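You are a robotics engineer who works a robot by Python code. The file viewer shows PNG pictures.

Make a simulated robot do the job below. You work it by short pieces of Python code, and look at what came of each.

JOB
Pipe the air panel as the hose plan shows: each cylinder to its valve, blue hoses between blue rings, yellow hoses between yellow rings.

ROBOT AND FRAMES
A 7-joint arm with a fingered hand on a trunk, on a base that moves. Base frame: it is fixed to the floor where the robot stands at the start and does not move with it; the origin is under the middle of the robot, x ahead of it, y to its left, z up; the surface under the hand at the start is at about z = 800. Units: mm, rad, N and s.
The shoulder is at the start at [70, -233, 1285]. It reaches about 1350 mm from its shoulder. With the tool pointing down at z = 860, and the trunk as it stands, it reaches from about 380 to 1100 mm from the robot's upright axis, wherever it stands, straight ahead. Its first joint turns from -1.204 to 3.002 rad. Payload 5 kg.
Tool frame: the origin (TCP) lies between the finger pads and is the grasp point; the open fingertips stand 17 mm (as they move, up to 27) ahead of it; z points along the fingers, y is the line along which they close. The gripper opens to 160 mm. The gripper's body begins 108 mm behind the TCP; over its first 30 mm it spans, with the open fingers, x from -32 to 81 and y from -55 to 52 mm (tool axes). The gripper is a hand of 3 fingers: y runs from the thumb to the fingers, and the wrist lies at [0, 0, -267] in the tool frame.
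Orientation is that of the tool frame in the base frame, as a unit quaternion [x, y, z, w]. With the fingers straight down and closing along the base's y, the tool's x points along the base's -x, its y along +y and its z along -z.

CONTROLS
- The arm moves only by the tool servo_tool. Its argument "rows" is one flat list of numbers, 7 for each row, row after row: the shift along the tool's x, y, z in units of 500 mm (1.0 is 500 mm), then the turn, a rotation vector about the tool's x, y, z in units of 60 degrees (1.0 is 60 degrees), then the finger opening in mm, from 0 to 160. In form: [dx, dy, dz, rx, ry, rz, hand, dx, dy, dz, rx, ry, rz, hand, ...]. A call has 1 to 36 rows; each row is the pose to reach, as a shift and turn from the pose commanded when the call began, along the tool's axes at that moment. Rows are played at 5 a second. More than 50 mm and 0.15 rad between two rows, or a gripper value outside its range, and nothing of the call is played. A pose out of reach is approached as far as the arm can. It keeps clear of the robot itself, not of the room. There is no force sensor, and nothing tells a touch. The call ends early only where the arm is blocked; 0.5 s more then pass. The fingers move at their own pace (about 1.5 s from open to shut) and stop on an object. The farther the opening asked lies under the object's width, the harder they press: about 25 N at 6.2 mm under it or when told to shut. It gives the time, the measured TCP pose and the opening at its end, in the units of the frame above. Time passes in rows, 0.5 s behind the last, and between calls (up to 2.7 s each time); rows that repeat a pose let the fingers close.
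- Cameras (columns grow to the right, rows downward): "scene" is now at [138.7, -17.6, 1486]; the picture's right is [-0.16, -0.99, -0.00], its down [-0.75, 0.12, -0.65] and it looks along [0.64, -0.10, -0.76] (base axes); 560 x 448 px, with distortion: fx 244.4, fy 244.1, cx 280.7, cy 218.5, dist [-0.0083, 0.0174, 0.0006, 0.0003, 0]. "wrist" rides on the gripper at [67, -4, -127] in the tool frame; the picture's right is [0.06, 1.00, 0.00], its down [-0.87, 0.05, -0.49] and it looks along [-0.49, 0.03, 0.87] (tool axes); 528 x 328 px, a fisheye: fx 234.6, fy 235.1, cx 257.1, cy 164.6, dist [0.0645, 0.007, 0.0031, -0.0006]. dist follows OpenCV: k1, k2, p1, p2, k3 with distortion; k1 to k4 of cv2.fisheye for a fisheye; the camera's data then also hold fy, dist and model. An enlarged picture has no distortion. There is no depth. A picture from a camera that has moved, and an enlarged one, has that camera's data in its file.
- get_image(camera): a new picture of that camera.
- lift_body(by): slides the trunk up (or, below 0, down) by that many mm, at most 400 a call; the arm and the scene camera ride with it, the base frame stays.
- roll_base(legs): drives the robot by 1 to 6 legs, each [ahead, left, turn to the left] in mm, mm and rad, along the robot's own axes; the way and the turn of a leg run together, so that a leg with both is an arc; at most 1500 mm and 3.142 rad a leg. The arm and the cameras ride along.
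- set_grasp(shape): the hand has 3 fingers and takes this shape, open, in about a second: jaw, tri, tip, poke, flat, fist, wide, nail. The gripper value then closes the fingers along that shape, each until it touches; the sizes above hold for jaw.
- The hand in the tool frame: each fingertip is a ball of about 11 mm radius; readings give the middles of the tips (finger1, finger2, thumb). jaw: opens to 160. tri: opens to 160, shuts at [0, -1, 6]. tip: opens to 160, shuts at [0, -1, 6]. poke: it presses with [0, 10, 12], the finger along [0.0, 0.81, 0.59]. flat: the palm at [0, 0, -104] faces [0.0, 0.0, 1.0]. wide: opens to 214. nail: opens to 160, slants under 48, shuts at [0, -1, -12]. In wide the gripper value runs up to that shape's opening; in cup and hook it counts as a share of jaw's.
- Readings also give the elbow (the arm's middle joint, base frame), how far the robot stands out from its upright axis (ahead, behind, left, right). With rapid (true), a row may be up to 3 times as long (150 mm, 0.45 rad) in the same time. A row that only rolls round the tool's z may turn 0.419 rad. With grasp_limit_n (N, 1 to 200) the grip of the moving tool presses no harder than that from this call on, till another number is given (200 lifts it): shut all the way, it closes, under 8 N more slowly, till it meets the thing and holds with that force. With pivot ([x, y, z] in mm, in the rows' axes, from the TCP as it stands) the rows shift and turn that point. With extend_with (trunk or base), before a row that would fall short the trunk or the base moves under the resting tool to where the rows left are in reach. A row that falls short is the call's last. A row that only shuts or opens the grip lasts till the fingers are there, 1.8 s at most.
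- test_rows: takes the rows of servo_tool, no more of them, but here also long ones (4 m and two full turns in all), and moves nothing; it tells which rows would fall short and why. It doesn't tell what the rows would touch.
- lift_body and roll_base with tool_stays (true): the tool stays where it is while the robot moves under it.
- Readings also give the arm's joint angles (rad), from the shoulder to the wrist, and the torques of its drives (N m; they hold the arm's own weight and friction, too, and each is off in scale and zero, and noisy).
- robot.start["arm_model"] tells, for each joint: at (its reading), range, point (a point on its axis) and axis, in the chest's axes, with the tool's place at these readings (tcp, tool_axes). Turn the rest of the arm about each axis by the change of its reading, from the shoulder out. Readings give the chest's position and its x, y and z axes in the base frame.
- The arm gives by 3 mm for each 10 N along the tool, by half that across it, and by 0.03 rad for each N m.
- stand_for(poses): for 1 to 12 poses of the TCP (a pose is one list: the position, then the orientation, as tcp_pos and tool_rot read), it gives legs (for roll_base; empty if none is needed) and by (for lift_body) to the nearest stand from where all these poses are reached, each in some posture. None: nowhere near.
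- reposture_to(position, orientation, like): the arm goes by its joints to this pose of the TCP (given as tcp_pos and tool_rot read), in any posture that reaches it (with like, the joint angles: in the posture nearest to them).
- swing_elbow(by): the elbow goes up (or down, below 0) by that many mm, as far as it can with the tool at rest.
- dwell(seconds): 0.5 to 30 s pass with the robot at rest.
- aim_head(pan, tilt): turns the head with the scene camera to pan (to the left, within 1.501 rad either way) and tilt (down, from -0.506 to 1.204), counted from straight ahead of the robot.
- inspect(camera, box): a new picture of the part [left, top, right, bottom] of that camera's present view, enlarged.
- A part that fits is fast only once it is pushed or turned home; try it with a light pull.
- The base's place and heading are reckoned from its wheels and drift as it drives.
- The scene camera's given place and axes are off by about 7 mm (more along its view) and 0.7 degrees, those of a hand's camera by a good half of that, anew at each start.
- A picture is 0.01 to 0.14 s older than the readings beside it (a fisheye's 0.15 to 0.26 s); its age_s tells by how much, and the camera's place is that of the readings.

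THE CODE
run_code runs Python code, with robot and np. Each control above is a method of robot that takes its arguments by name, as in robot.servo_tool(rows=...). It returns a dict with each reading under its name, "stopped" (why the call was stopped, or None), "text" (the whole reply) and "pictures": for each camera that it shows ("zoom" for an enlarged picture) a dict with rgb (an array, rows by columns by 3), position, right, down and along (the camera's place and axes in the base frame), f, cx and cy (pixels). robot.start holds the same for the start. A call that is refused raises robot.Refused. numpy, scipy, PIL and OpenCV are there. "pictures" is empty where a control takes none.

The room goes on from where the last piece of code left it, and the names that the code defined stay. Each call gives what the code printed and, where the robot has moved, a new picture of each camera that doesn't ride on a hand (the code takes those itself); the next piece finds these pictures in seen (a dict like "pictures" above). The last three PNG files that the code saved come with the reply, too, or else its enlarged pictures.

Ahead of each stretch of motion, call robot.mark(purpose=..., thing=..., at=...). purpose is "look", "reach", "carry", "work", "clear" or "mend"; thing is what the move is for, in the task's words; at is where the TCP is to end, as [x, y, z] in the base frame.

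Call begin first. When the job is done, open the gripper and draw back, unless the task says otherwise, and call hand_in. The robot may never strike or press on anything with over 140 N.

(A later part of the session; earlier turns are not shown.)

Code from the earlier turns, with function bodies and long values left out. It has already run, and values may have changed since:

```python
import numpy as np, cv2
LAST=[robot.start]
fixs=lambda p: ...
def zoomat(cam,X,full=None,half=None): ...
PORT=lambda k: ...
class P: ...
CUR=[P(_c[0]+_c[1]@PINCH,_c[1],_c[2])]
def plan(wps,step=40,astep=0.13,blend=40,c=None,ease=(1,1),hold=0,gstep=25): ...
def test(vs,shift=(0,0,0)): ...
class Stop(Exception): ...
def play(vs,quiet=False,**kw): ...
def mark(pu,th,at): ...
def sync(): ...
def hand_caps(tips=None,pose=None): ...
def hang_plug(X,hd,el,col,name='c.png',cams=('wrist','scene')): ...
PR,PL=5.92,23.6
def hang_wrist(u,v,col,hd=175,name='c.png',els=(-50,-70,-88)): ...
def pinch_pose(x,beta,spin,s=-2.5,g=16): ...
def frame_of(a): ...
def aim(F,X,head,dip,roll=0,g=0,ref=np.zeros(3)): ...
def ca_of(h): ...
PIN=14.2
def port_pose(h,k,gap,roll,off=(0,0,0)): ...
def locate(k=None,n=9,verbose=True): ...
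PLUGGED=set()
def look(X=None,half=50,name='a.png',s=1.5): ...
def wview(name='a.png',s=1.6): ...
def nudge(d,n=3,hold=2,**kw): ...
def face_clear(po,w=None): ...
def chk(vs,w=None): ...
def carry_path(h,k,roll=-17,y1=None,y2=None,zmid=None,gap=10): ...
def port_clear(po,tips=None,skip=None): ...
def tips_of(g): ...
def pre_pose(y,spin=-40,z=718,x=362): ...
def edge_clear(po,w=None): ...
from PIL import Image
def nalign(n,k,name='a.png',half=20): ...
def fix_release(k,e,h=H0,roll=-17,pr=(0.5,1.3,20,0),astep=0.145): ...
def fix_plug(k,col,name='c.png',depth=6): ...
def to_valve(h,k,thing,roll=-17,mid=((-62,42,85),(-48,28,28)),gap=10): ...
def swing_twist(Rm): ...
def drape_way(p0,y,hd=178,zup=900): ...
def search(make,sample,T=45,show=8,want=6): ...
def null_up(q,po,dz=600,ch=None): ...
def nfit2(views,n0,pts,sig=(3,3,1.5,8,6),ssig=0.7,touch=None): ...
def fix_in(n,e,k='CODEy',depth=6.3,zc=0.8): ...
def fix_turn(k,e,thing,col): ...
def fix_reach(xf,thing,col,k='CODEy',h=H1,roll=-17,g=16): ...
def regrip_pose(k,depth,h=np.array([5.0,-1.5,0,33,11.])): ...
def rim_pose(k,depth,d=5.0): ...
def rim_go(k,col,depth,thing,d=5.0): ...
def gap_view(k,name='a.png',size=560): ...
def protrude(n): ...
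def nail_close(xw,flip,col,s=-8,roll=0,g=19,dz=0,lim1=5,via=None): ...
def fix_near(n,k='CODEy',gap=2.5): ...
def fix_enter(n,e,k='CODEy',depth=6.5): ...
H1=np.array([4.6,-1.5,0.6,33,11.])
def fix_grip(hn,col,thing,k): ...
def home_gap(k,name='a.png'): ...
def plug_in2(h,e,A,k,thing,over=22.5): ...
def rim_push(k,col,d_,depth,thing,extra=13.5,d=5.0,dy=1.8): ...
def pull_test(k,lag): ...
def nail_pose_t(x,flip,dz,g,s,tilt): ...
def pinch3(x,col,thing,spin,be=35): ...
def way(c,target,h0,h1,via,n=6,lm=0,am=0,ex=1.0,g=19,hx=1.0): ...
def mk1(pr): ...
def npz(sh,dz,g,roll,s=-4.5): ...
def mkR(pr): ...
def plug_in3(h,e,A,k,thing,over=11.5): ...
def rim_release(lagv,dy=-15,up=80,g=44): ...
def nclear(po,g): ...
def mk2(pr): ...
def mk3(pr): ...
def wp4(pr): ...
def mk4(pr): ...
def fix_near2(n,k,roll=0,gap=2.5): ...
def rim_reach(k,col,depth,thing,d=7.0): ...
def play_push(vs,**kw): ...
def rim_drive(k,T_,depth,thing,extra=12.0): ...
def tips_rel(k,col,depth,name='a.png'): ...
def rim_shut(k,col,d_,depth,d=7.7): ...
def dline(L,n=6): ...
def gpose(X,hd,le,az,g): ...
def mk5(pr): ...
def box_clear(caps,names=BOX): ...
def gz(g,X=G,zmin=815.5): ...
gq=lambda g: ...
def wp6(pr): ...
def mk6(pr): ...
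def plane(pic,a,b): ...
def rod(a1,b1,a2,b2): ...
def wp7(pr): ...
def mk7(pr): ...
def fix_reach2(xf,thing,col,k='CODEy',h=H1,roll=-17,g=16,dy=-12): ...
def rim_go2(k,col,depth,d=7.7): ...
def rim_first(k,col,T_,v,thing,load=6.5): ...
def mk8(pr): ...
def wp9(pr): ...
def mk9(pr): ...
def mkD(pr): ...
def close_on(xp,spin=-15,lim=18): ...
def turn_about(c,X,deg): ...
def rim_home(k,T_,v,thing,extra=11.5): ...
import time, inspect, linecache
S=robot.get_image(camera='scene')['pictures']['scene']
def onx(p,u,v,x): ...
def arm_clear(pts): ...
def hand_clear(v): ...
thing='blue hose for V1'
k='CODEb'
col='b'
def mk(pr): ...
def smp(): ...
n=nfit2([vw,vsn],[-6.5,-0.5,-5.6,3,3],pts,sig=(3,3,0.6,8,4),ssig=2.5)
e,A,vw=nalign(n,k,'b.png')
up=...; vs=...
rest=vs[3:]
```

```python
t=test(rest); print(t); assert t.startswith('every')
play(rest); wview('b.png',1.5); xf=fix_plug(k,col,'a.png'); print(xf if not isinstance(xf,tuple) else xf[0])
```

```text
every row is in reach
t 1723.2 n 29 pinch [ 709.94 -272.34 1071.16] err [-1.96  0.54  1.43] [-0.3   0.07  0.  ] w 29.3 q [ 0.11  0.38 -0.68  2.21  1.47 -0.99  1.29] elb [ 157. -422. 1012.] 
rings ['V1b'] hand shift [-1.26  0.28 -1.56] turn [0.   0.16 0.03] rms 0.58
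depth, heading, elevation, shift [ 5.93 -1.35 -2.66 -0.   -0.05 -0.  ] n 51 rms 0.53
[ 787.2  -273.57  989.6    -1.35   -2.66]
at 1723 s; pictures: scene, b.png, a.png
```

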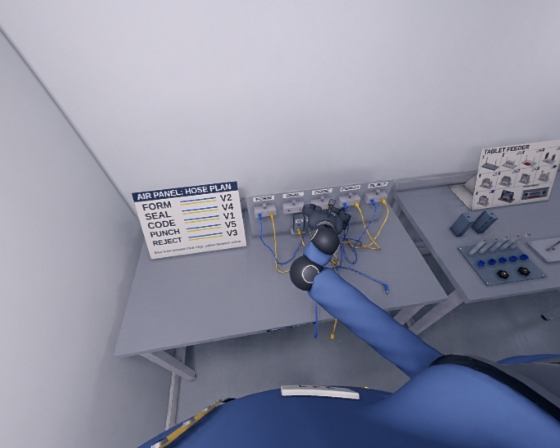

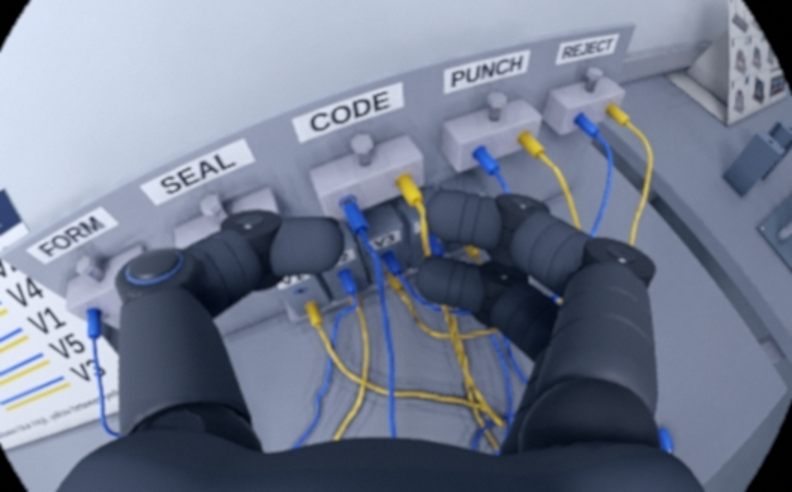

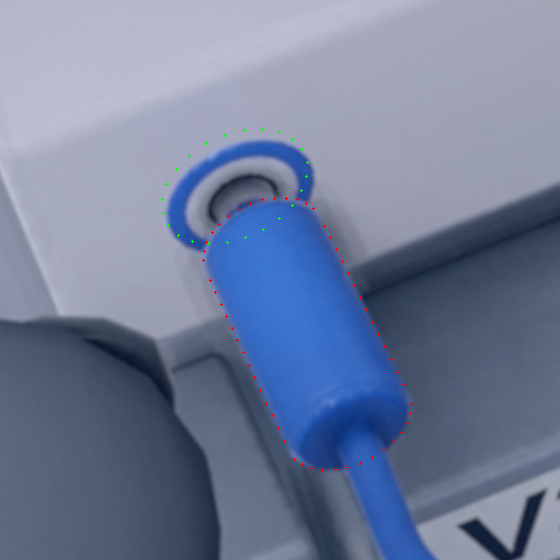

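```python
xf=xf[0] if isinstance(xf,tuple) else xf
print(H1)
c_,a_=ca_of(H1)
for roll in(-17,-10,0):
    gp=aim(frame_of(a_),xf[:3],0,0,roll,ref=c_,g=16)
    vs=plan([gp.mv([-32,-12,46],g=44),gp.mv([-19,-12,15],g=36),gp.mv([-9,-2.4,1],g=22),gp],c=P(CUR[0].p,CUR[0].R,160),step=18,blend=10,gstep=19,hold=1)
    print(roll,[port_clear(v,tips_of(v.g)) for v in vs],[round(face_clear(v)) for v in vs])
Image.fromarray(S['rgb'][::4,::4]).save('s.png')
```

```text
[ 4.6 -1.5  0.6 33.  11. ]
-17 [{}, {}, {}, {}, {}, {}, {}, {}, {}, {'CODEy': 14.0}, {'CODEy': 13.9}, {'CODEy': 13.7}, {'CODEy': 13.7}] [38, 37, 36, 35, 34, 33, 32, 27, 21, 16, 10, 6, 6]
-10 [{}, {}, {}, {}, {}, {}, {}, {}, {}, {'CODEy': 13.3}, {'CODEy': 13.5}, {'CODEy': 13.0}, {'CODEy': 13.0}] [38, 37, 36, 35, 34, 33, 32, 27, 21, 16, 10, 6, 6]
0 [{}, {}, {}, {}, {}, {}, {}, {}, {}, {'CODEy': 13.1}, {'CODEy': 13.6}, {'CODEy': 12.9}, {'CODEy': 12.9}] [38, 37, 36, 35, 34, 33, 32, 27, 21, 16, 10, 6, 6]
at 1723 s; pictures: s.png
```

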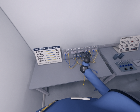

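```python
xf[:3]+=[0.3,0,-0.6]; xf[4]=0
hn=fix_reach2(xf,thing,col,k=k,dy=-5); wview('b.png',1.5)
```

```text
13 every row is in reach face [38, 37, 36, 35, 33, 32, 31, 26, 21, 15, 9, 4, 4] [{}, {}, {}, {'CODEy': 13.6}, {'CODEy': 12.6}, {'CODEy': 12.6}]
t 1727.2 n 13 pinch [ 774.91 -265.67  985.81] err [-1.72  2.39  2.63] [-0.33 -0.11  0.03] w 17.9 q [ 0.06  0.32 -0.56  1.98  1.04 -0.89  1.65] elb [ 138. -389.  997.] 
rings ['SEALb', 'V1b'] hand shift [-0.62 -1.41 -0.99] turn [-0.12  0.07 -0.03] rms 0.63
depth, heading, elevation, shift [ 7.75 -0.89 -2.9   0.01  0.34 -0.07] n 40 rms 0.41
h now [ 5.97 -0.75 -1.3  29.8  11.  ]
at 1727 s; pictures: scene, a.png, b.png
```

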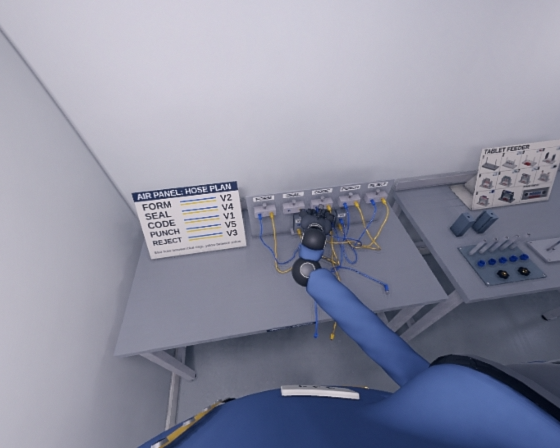

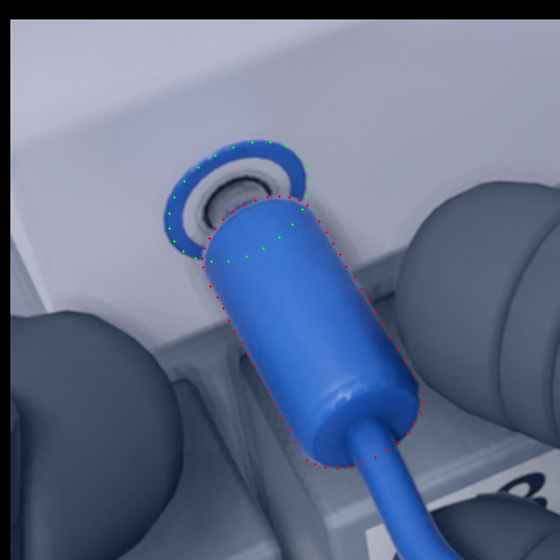

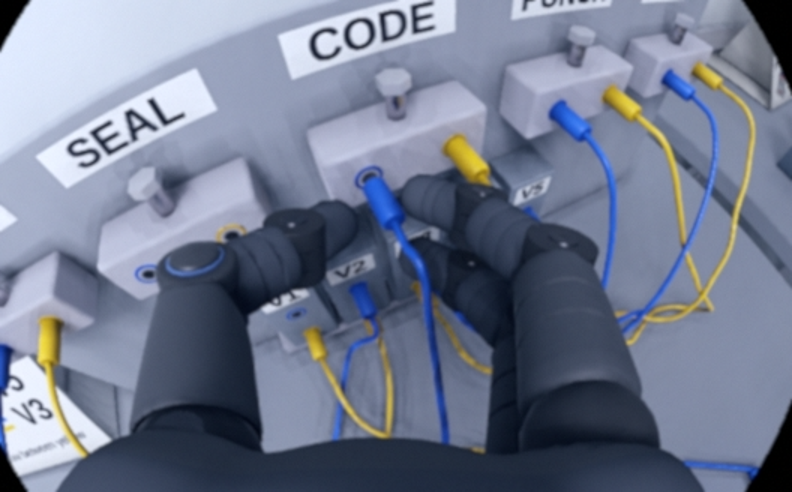

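```python
h=fix_grip(hn,col,thing,'V1b'); print(h); k='V1b'
for roll in(-17,-10,-4,3,10):
    print(roll,[(port_clear(port_pose(h,k,g_,roll)),box_clear(hand_caps(LAST[0]['fingertips'],(port_pose(h,k,g_,roll).p,port_pose(h,k,g_,roll).R)))) for g_ in(5,-9)])
```

```text
w 6.1 [[15.2, 14.5, 5.8], [-14.5, 3.5, 1.5], [0.1, -9.1, 1.8]]
moved [-22.56  -1.85  -1.72] w 3.8 [[14.5, 14.9, 7.3], [-14.9, 1.4, 2.0], [0.1, -9.1, 1.8]]
h [ 3.85 -2.62 -0.39 30.67 13.65 -0.01 -0.01] sd [0.7  0.25 0.97 1.67 0.96] n [30] rms 0.45 tip [ 18.31 -10.81  30.84]
[ 3.85 -2.62 -0.39 30.67 13.65]
-17 [({}, {'valves': 23.8}), ({'V1y': 7.1}, {'valves': 9.8})]
-10 [({}, {'valves': 23.8}), ({'V2b': 14.1, 'V1y': 9.3}, {'valves': 9.8})]
-4 [({}, {'valves': 23.8}), ({'V2b': 13.1, 'V1y': 11.3}, {'valves': 9.8})]
3 [({}, {'valves': 23.8}), ({'V2b': 12.6, 'V1y': 13.7}, {'valves': 9.8})]
10 [({}, {'valves': 23.8}), ({'V2b': 12.7}, {'valves': 9.8})]
at 1731 s; pictures: scene, c.png
```

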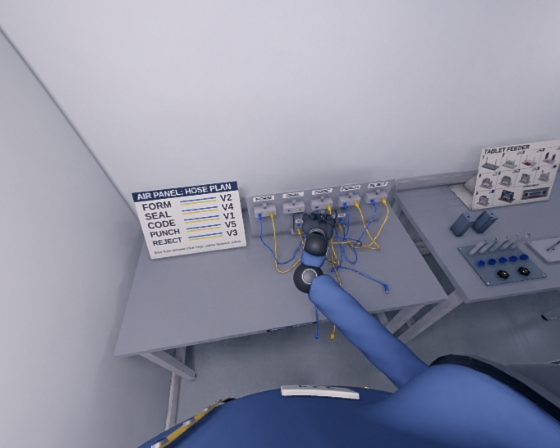

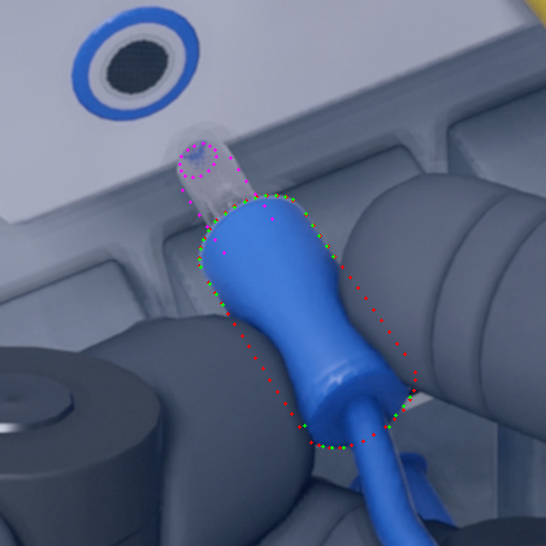

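```python
h,e,A=to_valve(h,k,thing,roll=-4,mid=((-45,-45,80),(-38,-12,30)))
look(np.array([560,-200,830]),85,'b.png',1.6)
```

```text
after: every row is in reach
[]
n 10 face 23 edge 46 wrist 136 q [ 0.    0.25 -0.6   1.82  0.87 -0.75  2.07] every row is in reach
t 1733.8 n 10 pinch [ 756.61 -191.34  886.97] err [-3.01  1.98  3.35] [-0.01 -0.14 -0.08] w 3.8 q [-0.01  0.25 -0.6   1.84  0.89 -0.74  2.04] elb [  96. -351.  982.] 
wrist clearance 136
h [ 3.89 -2.69 -0.61 30.51 13.79 -0.   -0.  ] sd [0.51 0.23 0.64 1.32 1.01] n [30] rms 0.51 tip [ 18.09 -10.68  31.02]
rings ['V1b', 'SEALb'] hand shift [ 0.04 -0.74 -1.03] turn [-0.07  0.02 -0.02] rms 0.32
tip - hole [-12.9    1.12   2.06] axis [ 1.  0. -0.]
at 1734 s; pictures: scene, a.png, b.png
```

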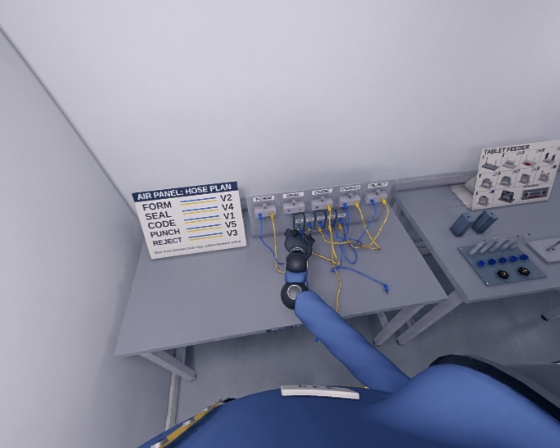

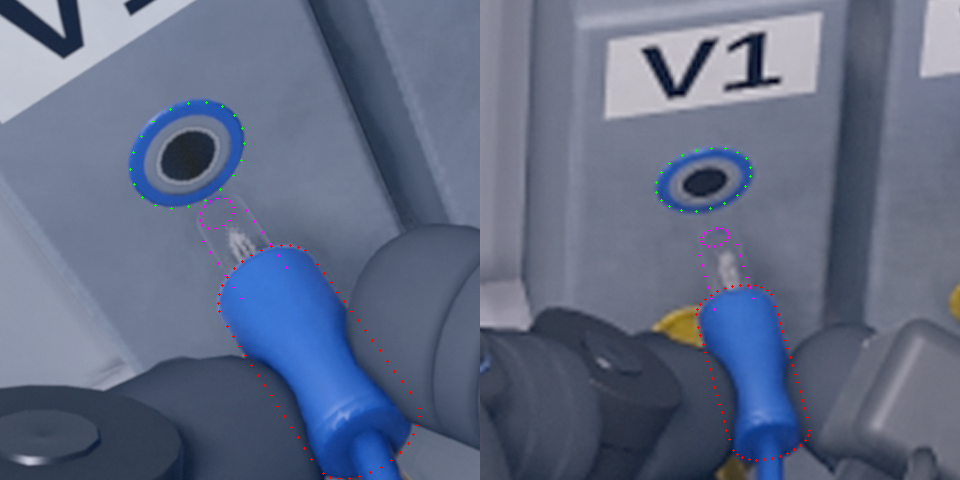

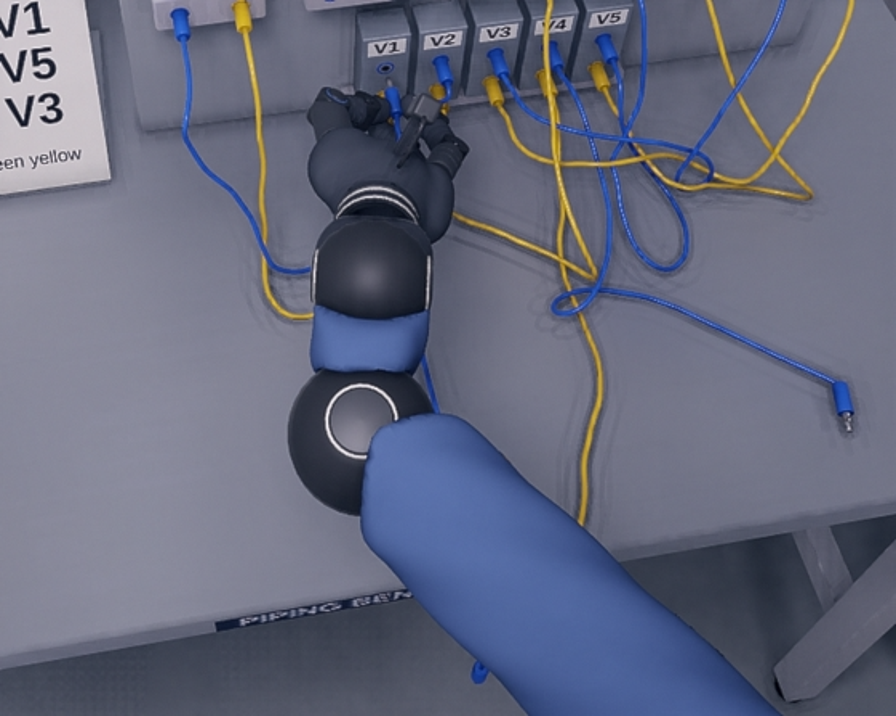

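```python
h,e,okk=plug_in3(h,e,A,k,thing,over=12); print(okk,e,LAST[0]['fingertips'])
```

```text
h [ 3.96 -2.59 -0.65 30.73 13.71 -0.   -0.  ] sd [0.43 0.21 0.54 1.24 0.98] n [30] rms 0.51 tip [ 18.15 -10.79  31.05]
rings ['V1b', 'SEALb'] hand shift [ 0.35 -0.77 -0.28] turn [ 0.01 -0.01 -0.02] rms 0.32
tip - hole [-1.12 -1.03 -1.4 ] axis [ 1. -0.  0.]
h [ 3.99 -2.62 -0.69 30.89 13.93 -0.   -0.  ] sd [0.43 0.22 0.54 1.25 0.99] n [30] rms 0.43 tip [ 18.15 -10.87  31.03]
rings ['SEALb'] hand shift [-0.05 -0.72 -0.5 ] turn [-0.01  0.02 -0.02] rms 0.21
tip - hole [-1.32  0.91  0.17] axis [1. 0. 0.]
entered: moved [ 5.83 -0.86  0.52] of 6.8
h [ 3.75 -2.67 -0.71 30.69 14.04 -0.   -0.  ] sd [0.42 0.2  0.54 1.26 0.88] n [24] rms 0.27 tip [ 17.95 -10.75  30.88]
rings ['SEALb'] hand shift [-0.23 -0.73 -1.37] turn [-0.02  0.04 -0.02] rms 0.37
tip - hole [ 4.11  0.13 -0.3 ] axis [1. 0. 0.]
h [ 3.07 -3.1  -0.73 30.81 14.11 -0.   -0.  ] sd [0.42 0.21 0.54 1.28 0.93] n [25] rms 0.51 tip [ 17.87 -10.24  30.27]
rings ['SEALb'] hand shift [-0.25 -0.99 -0.95] turn [-0.02  0.03 -0.03] rms 0.33
tip - hole [ 9.13  0.23 -0.  ] axis [1. 0. 0.]
True [ 9.13  0.23 -0.  ] [[14.5, 14.9, 7.3], [-14.9, 1.4, 2.0], [-0.2, -8.1, 2.4]]
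at 1739 s; pictures: scene, c.png, b.png
```

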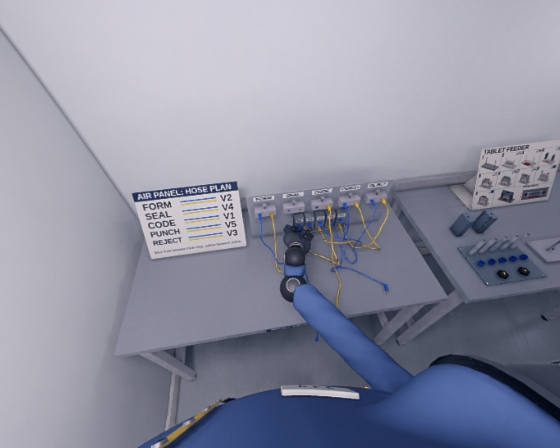

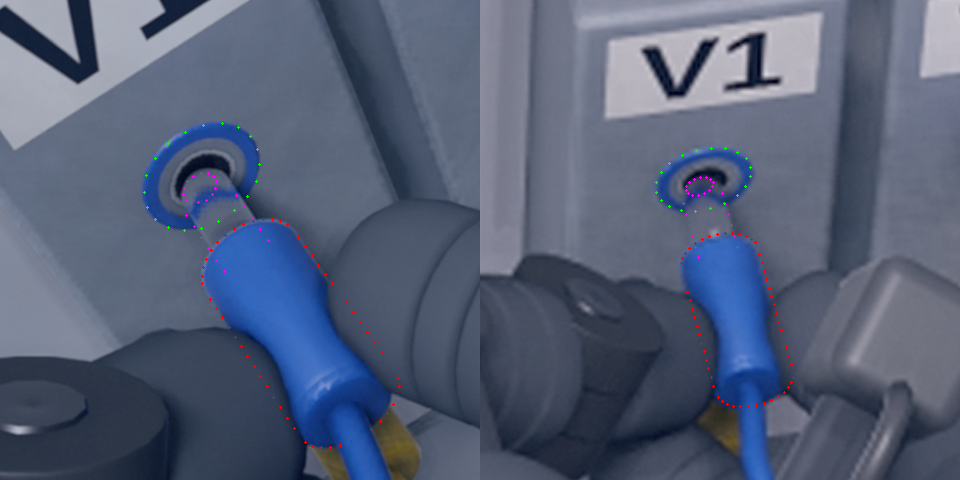

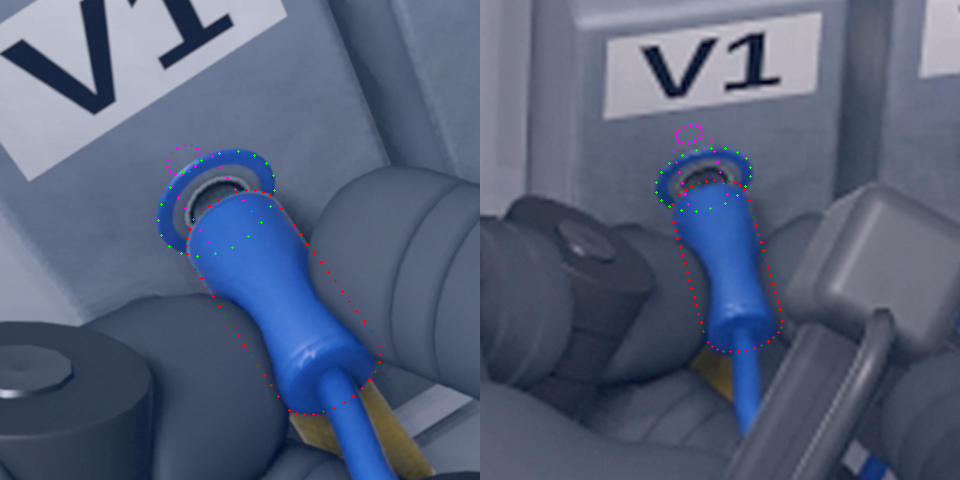

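```python
tg=rim_pose(k,9.1,7.7); print(port_clear(tg,tips_of(15)),port_clear(tg.mv([7,0,0]),tips_of(2)))
mark('reach',thing,tg)
d_,v=rim_go2(k,col,9.1)
```

```text
{} {'V1y': 9.1}
rings ['SEALb'] hand shift [ 0.59  0.32 -0.29] turn [-0.    0.01  0.  ] rms 0.22
depth, heading, elevation, shift [ 9.02 -1.47 -1.96  0.   -0.04  0.13] n 49 rms 0.66
pinch - rear face [-8.66 -0.92  1.65] cmd-meas [ 2.78 -0.77 -2.03]
at 1741 s; pictures: scene, c.png
```

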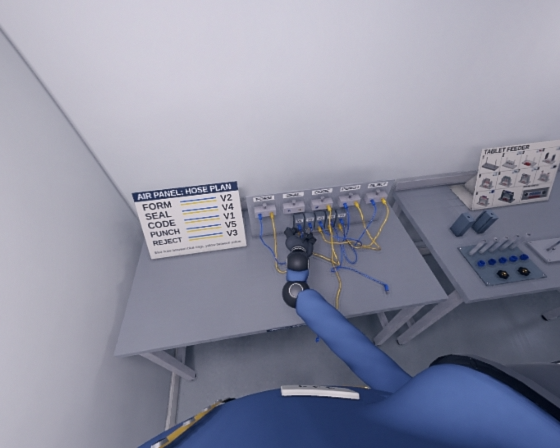

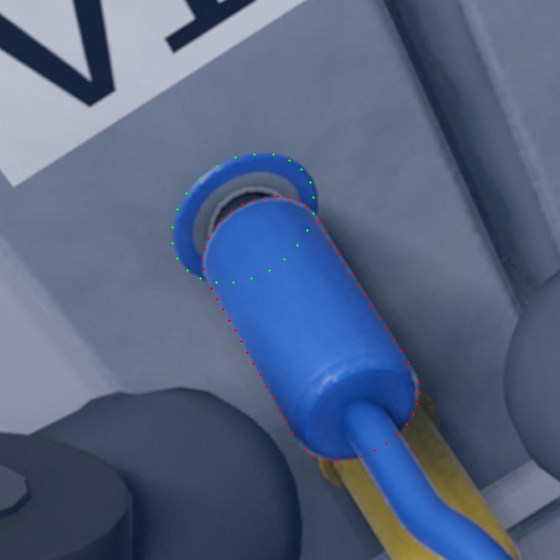

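```python
T_,v=rim_shut(k,col,d_,9.0,d=7.4)
```

```text
0.5 [[14.1, 7.5, 4.3], [-14.6, 1.2, 2.1], [-0.4, -5.8, 1.6]]
rings ['SEALb'] hand shift [ 0.09  0.05 -1.  ] turn [-0.01  0.04  0.  ] rms 0.25
depth, heading, elevation, shift [ 9.56  3.11 -5.91  0.02 -0.38  0.03] n 29 rms 0.52
f1 [-11.31  -7.84  -0.04] thumb [-12.16  11.31  -5.25] mid [-11.73   1.73  -2.64]
at 1743 s; pictures: scene, a.png
```

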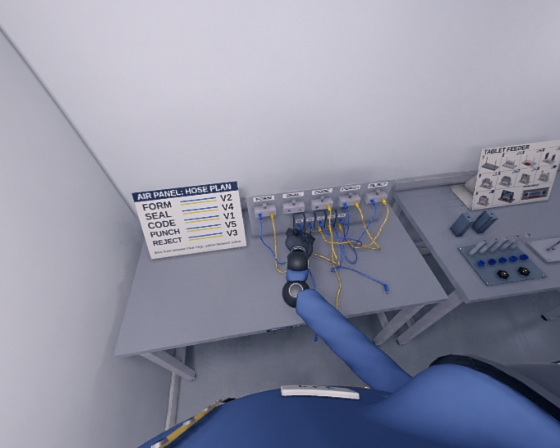

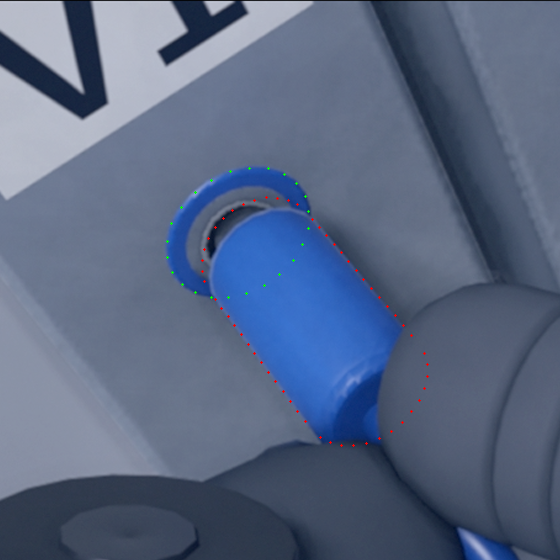

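```python
def tips_axis(k,depth):
    p,Rm,o=locate(k,verbose=False); T2=[p+Rm@np.array(t_)-(PORT(k)-[PL+PIN-depth,0,0]) for t_ in LAST[0]['fingertips']]; print('f1',T2[0],'thumb',T2[2],'mid from the axis',(T2[0]+T2[2])/2); return (T2[0]+T2[2])/2
m=tips_axis(k,8.5); xf2,v2=fix_plug(k,col,'a.png',depth=7.5); home_gap(k,'b.png')
```

```text
f1 [-10.03  -9.74   2.96] thumb [-10.88   9.4   -2.24] mid from the axis [-10.45  -0.17   0.36]
rings ['SEALb'] hand shift [ 0.08  0.04 -0.96] turn [-0.01  0.03  0.  ] rms 0.24
depth, heading, elevation, shift [ 8.34  3.37 -3.26  0.03 -0.36  0.12] n 34 rms 0.68
grey [4.0, 3.9, 3.8] lag [ 2.77 -0.89 -1.45]
at 1743 s; pictures: a.png, b.png
```

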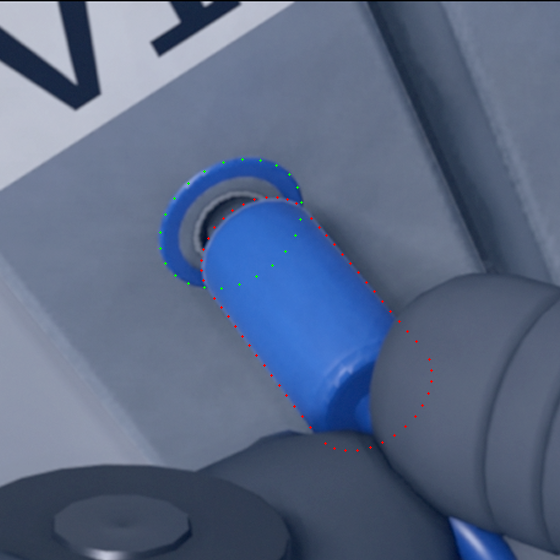

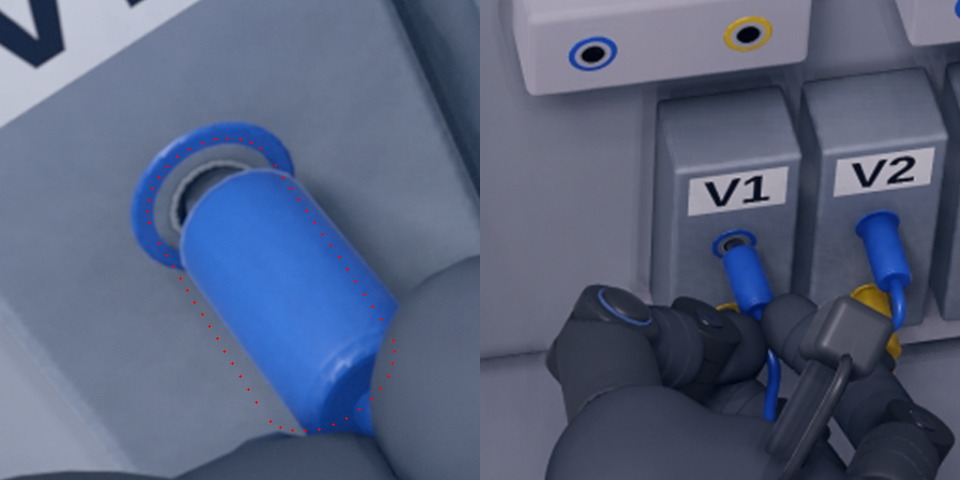

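```python
def rim_push(k,m,depth,off,thing,extra=11.5):
    c=CUR[0]; mark('work',thing,c.mv([6,0,0])); off=np.array(off,float); D=-m[0]-9+14.2-depth+extra
    play_push([c.mv(off*0.8+[0.3,0,0],g=0)]+[c.mv(off+[x*D,0.01*x*D,0.02*x*D],g=0) for x in(0.1,0.3,0.52,0.72,0.87,1,1)]); return home_gap(k)
print(rim_push(k,m,8.5,[0,1.3,0],thing)); tips_axis(k,14.2)
```

```text
None 0.6 [[14.6, 10.5, 4.1], [-14.7, 4.9, 3.9], [-0.2, -4.1, 0.7]] err [-12.3    2.8    2.56]
grey [0.0, 0.0, 0.0] lag [12.26 -2.85 -1.75]
0.0
f1 [-7.91 -8.89  3.01] thumb [-8.74 11.65 -1.6 ] mid from the axis [-8.33  1.38  0.71]
at 1745 s; pictures: scene, a.png
```

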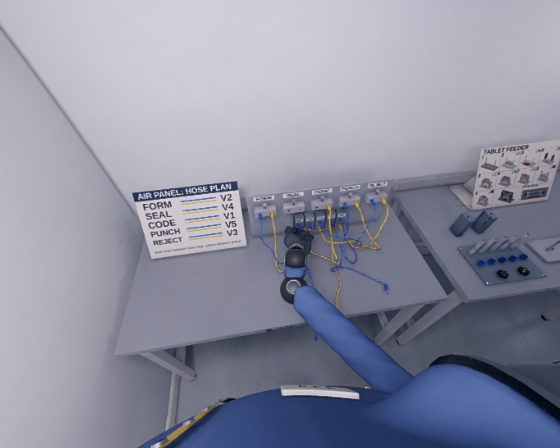

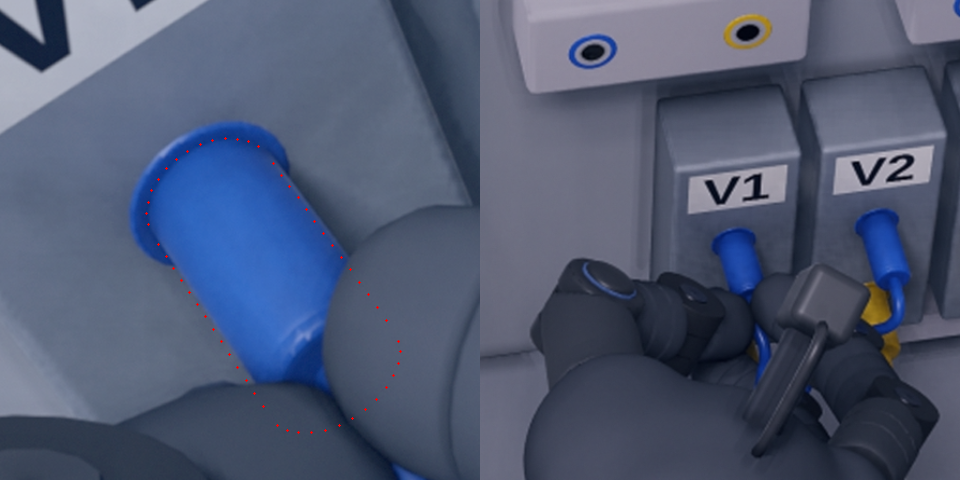

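```python
PLUGGED.add(k)
rel=rim_release([12,-2.8,-1.8],dy=2,up=70); t=test(rel); print(t,[port_clear(v,tips_of(v.g),skip=k) for v in rel]); assert t.startswith('every')
mark('clear',thing,rel[-1]); play(rel,grasp_limit_n=40); wview('b.png',1.6); home_gap(k)
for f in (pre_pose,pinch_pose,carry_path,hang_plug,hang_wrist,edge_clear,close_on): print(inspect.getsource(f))
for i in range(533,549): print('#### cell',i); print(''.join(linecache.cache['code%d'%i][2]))
```

```text
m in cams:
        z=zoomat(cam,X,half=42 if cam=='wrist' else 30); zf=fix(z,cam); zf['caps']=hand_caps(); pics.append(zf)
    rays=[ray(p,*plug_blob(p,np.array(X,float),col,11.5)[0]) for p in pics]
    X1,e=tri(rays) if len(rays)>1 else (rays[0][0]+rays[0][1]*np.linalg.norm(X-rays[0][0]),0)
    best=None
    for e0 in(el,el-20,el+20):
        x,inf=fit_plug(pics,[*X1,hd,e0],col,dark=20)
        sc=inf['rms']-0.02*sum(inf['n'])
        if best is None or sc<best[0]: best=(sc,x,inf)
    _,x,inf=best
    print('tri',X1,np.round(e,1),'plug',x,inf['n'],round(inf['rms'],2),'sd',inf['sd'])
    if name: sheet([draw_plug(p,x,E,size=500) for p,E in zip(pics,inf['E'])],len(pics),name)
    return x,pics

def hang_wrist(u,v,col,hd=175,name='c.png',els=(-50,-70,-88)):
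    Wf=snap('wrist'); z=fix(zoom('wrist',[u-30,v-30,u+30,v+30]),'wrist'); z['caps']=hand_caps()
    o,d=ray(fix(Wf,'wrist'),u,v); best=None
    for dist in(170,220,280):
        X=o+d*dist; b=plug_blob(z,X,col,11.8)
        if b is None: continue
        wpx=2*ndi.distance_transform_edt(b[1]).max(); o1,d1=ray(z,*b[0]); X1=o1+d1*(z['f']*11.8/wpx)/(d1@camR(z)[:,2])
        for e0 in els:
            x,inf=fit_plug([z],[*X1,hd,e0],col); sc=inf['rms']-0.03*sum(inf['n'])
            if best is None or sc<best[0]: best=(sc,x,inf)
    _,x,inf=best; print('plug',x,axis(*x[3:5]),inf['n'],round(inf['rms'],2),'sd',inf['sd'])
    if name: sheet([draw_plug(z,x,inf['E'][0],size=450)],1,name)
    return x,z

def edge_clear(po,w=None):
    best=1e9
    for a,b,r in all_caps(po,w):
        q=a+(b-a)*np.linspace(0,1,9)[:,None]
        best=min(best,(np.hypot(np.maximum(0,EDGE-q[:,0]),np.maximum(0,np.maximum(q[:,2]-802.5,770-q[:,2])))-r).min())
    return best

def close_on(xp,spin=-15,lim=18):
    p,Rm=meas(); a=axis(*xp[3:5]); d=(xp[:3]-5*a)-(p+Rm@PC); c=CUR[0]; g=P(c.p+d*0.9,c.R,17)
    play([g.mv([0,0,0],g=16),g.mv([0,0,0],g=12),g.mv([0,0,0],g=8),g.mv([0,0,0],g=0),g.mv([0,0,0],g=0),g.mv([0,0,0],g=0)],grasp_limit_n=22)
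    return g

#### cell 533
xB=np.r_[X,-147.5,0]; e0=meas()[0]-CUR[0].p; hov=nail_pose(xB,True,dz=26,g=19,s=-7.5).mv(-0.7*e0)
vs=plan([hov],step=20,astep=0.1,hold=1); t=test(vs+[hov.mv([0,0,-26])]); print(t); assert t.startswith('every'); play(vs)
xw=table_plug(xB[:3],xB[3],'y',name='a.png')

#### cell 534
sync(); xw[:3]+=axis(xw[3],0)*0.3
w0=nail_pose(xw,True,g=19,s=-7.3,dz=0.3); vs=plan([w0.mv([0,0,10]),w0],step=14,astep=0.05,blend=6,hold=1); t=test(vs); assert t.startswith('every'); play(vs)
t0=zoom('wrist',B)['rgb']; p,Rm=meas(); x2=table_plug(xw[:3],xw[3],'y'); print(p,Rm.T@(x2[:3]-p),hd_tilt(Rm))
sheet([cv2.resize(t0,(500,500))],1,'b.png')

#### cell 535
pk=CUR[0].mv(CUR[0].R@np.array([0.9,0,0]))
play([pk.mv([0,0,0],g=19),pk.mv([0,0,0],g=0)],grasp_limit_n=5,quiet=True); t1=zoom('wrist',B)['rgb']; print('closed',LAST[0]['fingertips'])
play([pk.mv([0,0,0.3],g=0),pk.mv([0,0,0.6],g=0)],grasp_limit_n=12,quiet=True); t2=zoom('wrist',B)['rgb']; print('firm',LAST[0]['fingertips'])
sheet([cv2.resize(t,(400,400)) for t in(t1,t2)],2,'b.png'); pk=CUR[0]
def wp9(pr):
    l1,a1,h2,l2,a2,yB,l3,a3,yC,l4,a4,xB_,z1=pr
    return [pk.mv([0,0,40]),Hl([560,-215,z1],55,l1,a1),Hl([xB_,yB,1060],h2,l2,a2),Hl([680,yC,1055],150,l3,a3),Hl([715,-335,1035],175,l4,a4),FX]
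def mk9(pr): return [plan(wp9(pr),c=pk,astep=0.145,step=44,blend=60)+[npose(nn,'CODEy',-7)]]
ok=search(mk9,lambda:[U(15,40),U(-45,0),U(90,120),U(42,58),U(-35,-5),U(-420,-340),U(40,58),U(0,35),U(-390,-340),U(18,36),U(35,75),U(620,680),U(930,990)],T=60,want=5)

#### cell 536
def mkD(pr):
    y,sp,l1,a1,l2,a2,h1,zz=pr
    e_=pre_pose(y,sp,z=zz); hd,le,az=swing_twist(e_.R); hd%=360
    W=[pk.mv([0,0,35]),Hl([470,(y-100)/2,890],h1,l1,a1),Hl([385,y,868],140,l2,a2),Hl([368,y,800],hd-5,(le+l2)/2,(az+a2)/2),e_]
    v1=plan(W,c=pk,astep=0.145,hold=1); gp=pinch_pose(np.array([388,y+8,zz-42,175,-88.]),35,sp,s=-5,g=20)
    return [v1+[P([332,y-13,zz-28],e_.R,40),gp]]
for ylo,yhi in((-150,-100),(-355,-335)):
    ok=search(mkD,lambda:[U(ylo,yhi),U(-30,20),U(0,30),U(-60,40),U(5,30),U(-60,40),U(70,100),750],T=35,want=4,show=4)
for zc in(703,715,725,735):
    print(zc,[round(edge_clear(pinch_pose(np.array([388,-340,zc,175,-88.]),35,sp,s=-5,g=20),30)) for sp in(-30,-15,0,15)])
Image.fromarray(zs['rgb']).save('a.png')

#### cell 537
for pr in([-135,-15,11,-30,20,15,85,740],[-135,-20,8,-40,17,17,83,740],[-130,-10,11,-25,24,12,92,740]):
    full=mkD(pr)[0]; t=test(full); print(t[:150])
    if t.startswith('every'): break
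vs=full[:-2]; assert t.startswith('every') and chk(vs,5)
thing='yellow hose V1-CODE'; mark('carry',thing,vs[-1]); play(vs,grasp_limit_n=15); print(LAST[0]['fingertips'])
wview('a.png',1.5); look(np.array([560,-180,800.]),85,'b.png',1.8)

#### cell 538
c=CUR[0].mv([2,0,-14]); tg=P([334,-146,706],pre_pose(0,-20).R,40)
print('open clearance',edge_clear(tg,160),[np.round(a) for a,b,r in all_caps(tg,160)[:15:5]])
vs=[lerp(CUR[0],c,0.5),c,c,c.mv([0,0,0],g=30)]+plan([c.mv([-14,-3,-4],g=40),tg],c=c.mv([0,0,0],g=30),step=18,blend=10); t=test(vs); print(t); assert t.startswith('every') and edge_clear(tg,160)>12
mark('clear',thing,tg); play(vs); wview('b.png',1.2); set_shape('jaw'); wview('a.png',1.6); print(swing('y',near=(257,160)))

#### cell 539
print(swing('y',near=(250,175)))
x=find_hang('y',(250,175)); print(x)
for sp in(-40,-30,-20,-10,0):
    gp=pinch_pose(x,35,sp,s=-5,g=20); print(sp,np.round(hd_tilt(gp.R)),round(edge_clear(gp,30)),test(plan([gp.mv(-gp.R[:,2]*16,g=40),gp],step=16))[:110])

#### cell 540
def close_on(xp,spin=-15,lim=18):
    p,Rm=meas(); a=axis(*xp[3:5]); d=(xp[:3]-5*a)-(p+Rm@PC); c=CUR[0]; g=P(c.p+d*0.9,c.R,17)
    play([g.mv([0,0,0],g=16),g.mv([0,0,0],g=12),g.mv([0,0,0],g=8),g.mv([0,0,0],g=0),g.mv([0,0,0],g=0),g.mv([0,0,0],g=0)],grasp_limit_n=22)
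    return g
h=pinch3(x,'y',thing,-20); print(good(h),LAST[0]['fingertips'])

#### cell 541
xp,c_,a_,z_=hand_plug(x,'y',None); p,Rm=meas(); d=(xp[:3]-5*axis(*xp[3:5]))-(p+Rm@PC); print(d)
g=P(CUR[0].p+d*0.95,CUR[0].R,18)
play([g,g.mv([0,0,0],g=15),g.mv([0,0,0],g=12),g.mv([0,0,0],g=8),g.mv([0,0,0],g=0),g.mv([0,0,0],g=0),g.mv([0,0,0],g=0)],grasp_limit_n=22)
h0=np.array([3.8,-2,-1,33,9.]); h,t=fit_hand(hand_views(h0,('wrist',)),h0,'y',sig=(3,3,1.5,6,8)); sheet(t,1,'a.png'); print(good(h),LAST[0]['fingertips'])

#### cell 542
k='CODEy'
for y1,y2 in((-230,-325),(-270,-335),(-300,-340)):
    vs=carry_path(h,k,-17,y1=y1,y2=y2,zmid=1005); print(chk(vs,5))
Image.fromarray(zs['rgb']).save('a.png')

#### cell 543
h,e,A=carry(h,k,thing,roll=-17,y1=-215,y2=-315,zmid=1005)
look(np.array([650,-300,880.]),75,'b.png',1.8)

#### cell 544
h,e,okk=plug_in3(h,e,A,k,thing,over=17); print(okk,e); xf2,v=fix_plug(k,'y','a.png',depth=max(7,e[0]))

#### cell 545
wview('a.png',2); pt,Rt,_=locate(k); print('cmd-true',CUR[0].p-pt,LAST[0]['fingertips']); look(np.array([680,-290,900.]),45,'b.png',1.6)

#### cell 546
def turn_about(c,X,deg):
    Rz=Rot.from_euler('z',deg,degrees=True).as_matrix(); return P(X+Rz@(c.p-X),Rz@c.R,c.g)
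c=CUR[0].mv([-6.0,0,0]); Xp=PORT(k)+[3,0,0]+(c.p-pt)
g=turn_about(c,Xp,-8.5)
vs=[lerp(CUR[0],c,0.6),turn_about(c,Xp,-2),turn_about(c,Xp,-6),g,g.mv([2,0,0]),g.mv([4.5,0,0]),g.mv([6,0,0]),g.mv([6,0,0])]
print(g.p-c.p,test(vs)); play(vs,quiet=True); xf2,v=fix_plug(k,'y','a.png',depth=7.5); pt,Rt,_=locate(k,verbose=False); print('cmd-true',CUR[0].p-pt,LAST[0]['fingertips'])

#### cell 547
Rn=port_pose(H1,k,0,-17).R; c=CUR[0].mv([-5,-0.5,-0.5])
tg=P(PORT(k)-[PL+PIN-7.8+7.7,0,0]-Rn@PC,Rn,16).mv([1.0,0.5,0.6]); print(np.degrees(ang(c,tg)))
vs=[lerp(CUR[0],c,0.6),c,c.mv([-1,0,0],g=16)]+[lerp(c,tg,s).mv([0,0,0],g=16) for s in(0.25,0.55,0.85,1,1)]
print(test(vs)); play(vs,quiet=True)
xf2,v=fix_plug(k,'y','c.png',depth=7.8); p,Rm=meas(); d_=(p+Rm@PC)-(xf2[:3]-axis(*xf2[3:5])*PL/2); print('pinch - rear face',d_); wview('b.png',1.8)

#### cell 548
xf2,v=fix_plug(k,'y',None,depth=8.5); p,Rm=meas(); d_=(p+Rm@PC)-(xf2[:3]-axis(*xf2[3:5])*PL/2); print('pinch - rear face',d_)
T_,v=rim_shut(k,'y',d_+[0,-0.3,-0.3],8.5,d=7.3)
at 1748 s; pictures: scene, b.png, a.png
```

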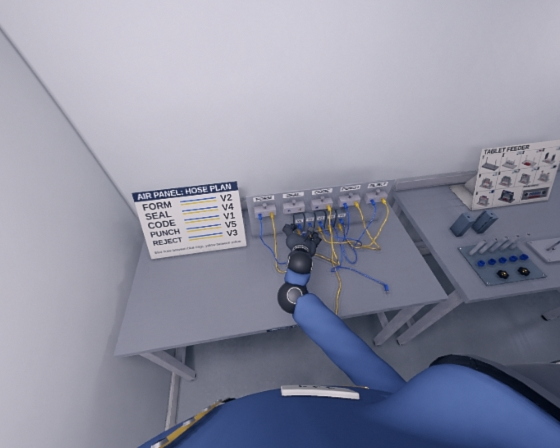

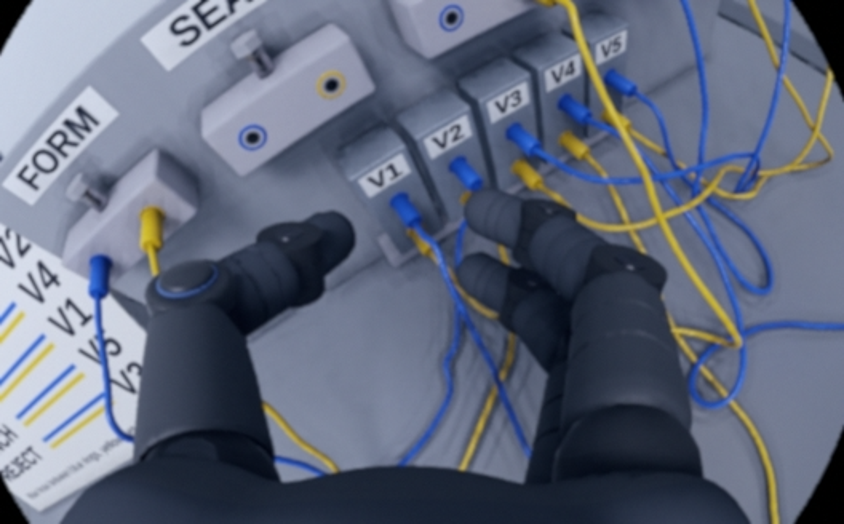

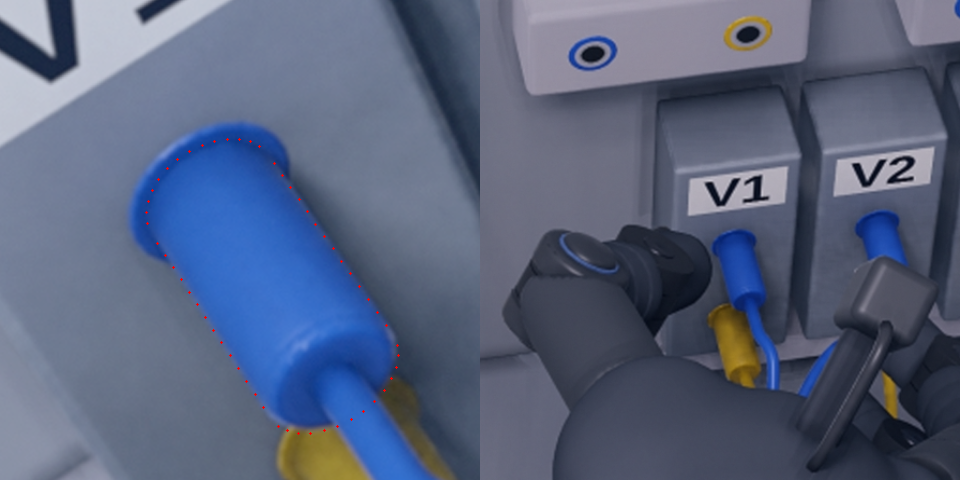

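```python
sync(); print(CUR[0].p,swing_twist(CUR[0].R),LAST[0]['joint angles'])
ZH=fixs(zoomat('scene',np.array([400,-170,730.]),half=35)); Image.fromarray(ZH['rgb']).resize((1120,896),Image.BICUBIC).save('a.png')
print(np.round(swing_twist(pre_pose(-140,-20,z=740).R)),pre_pose(-140,-20,z=740).p)
```

```text
[ 717.47 -190.3   954.74] (np.float64(-41.03735311704415), np.float64(60.46695541409443), np.float64(-15.993055777365123)) [-0.042, 0.241, -0.606, 2.021, 1.031, -0.812, 1.841]
[170.  33.  21.] [ 362. -140.  740.]
at 1748 s; pictures: a.png
```

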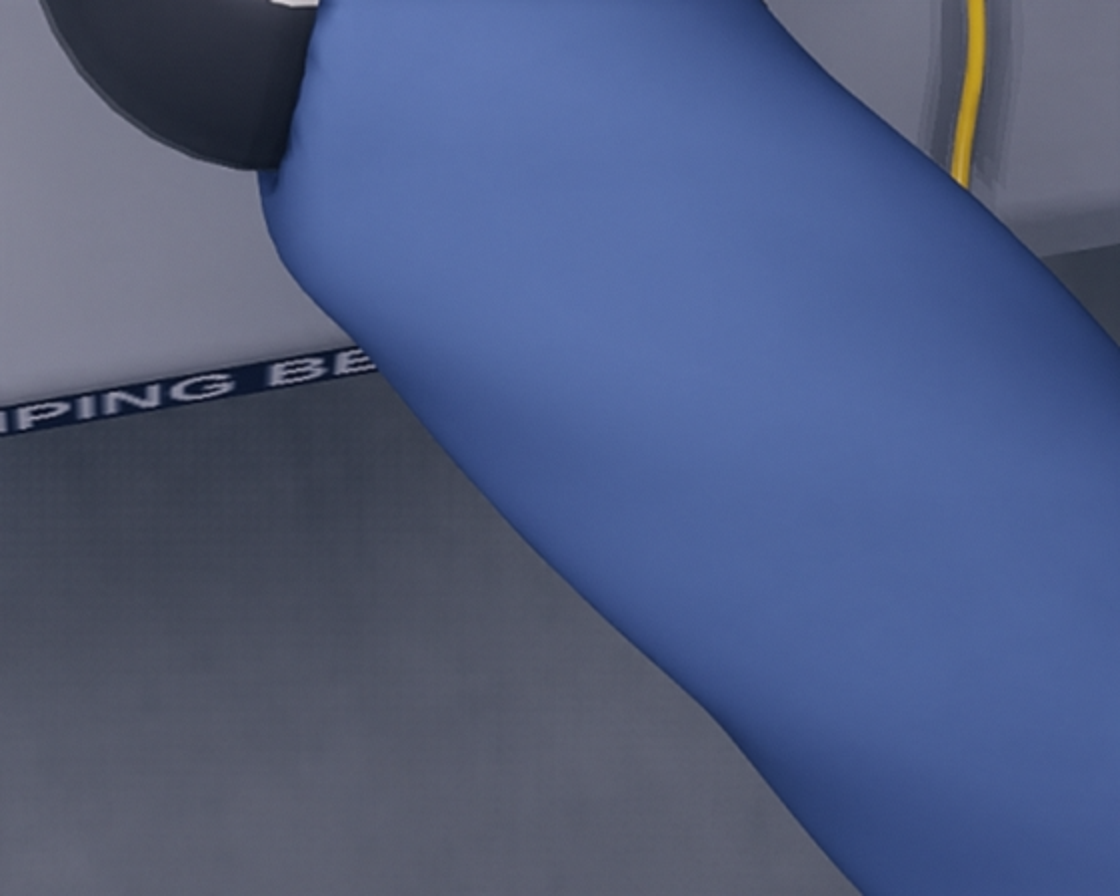

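```python
def to_hang(y,z=706,spin=-20,zm=965,g=40):
    F1=frame_of(ca_of(H1)[1]); c=CUR[0]; tg=P([334,y-11,z],pre_pose(0,spin).R,g); y0=c.p[1]
    W=[aim(F1,[620,y0+(y-y0)*0.3,zm],45,10,-15),aim(F1,[480,y0+(y-y0)*0.8,(895+zm)/2],100,25,-15),aim(F1,[362,y-8,872],150,55,-15),P([332,y-11,z+60],tg.R,g),tg]
    W=[P(w.p,w.R,g) for w in W]
    return plan(W,blend=50,astep=0.145,hold=1)
vs=to_hang(-176); okk=chk(vs,40); print([round(edge_clear(v)) for v in vs])
assert okk
k='CODEb'; thing='blue hose V1-CODE'; mark('reach',thing,vs[-1]); play(vs,grasp_limit_n=40)
wview('a.png',1.6); look(np.array([450,-200,760.]),70,'b.png',1.6)
```

```text
n 31 face 65 edge 35 wrist 198 q [-0.23  0.89 -1.09  2.06  0.43 -0.74 -0.45] every row is in reach
[111, 115, 119, 123, 127, 130, 131, 129, 125, 121, 116, 112, 108, 103, 97, 91, 83, 78, 72, 65, 58, 50, 41, 36, 35, 40, 46, 53, 55, 59, 59]
t 1754.9 n 31 pinch [ 335.74 -188.36  705.96] err [ 1.74 -1.36 -0.04] [-0.11  0.11  0.  ] w 40.2 q [-0.23  0.9  -1.11  2.07  0.45 -0.75 -0.47] elb [  -2. -647. 1161.]
at 1755 s; pictures: scene, a.png, b.png
```

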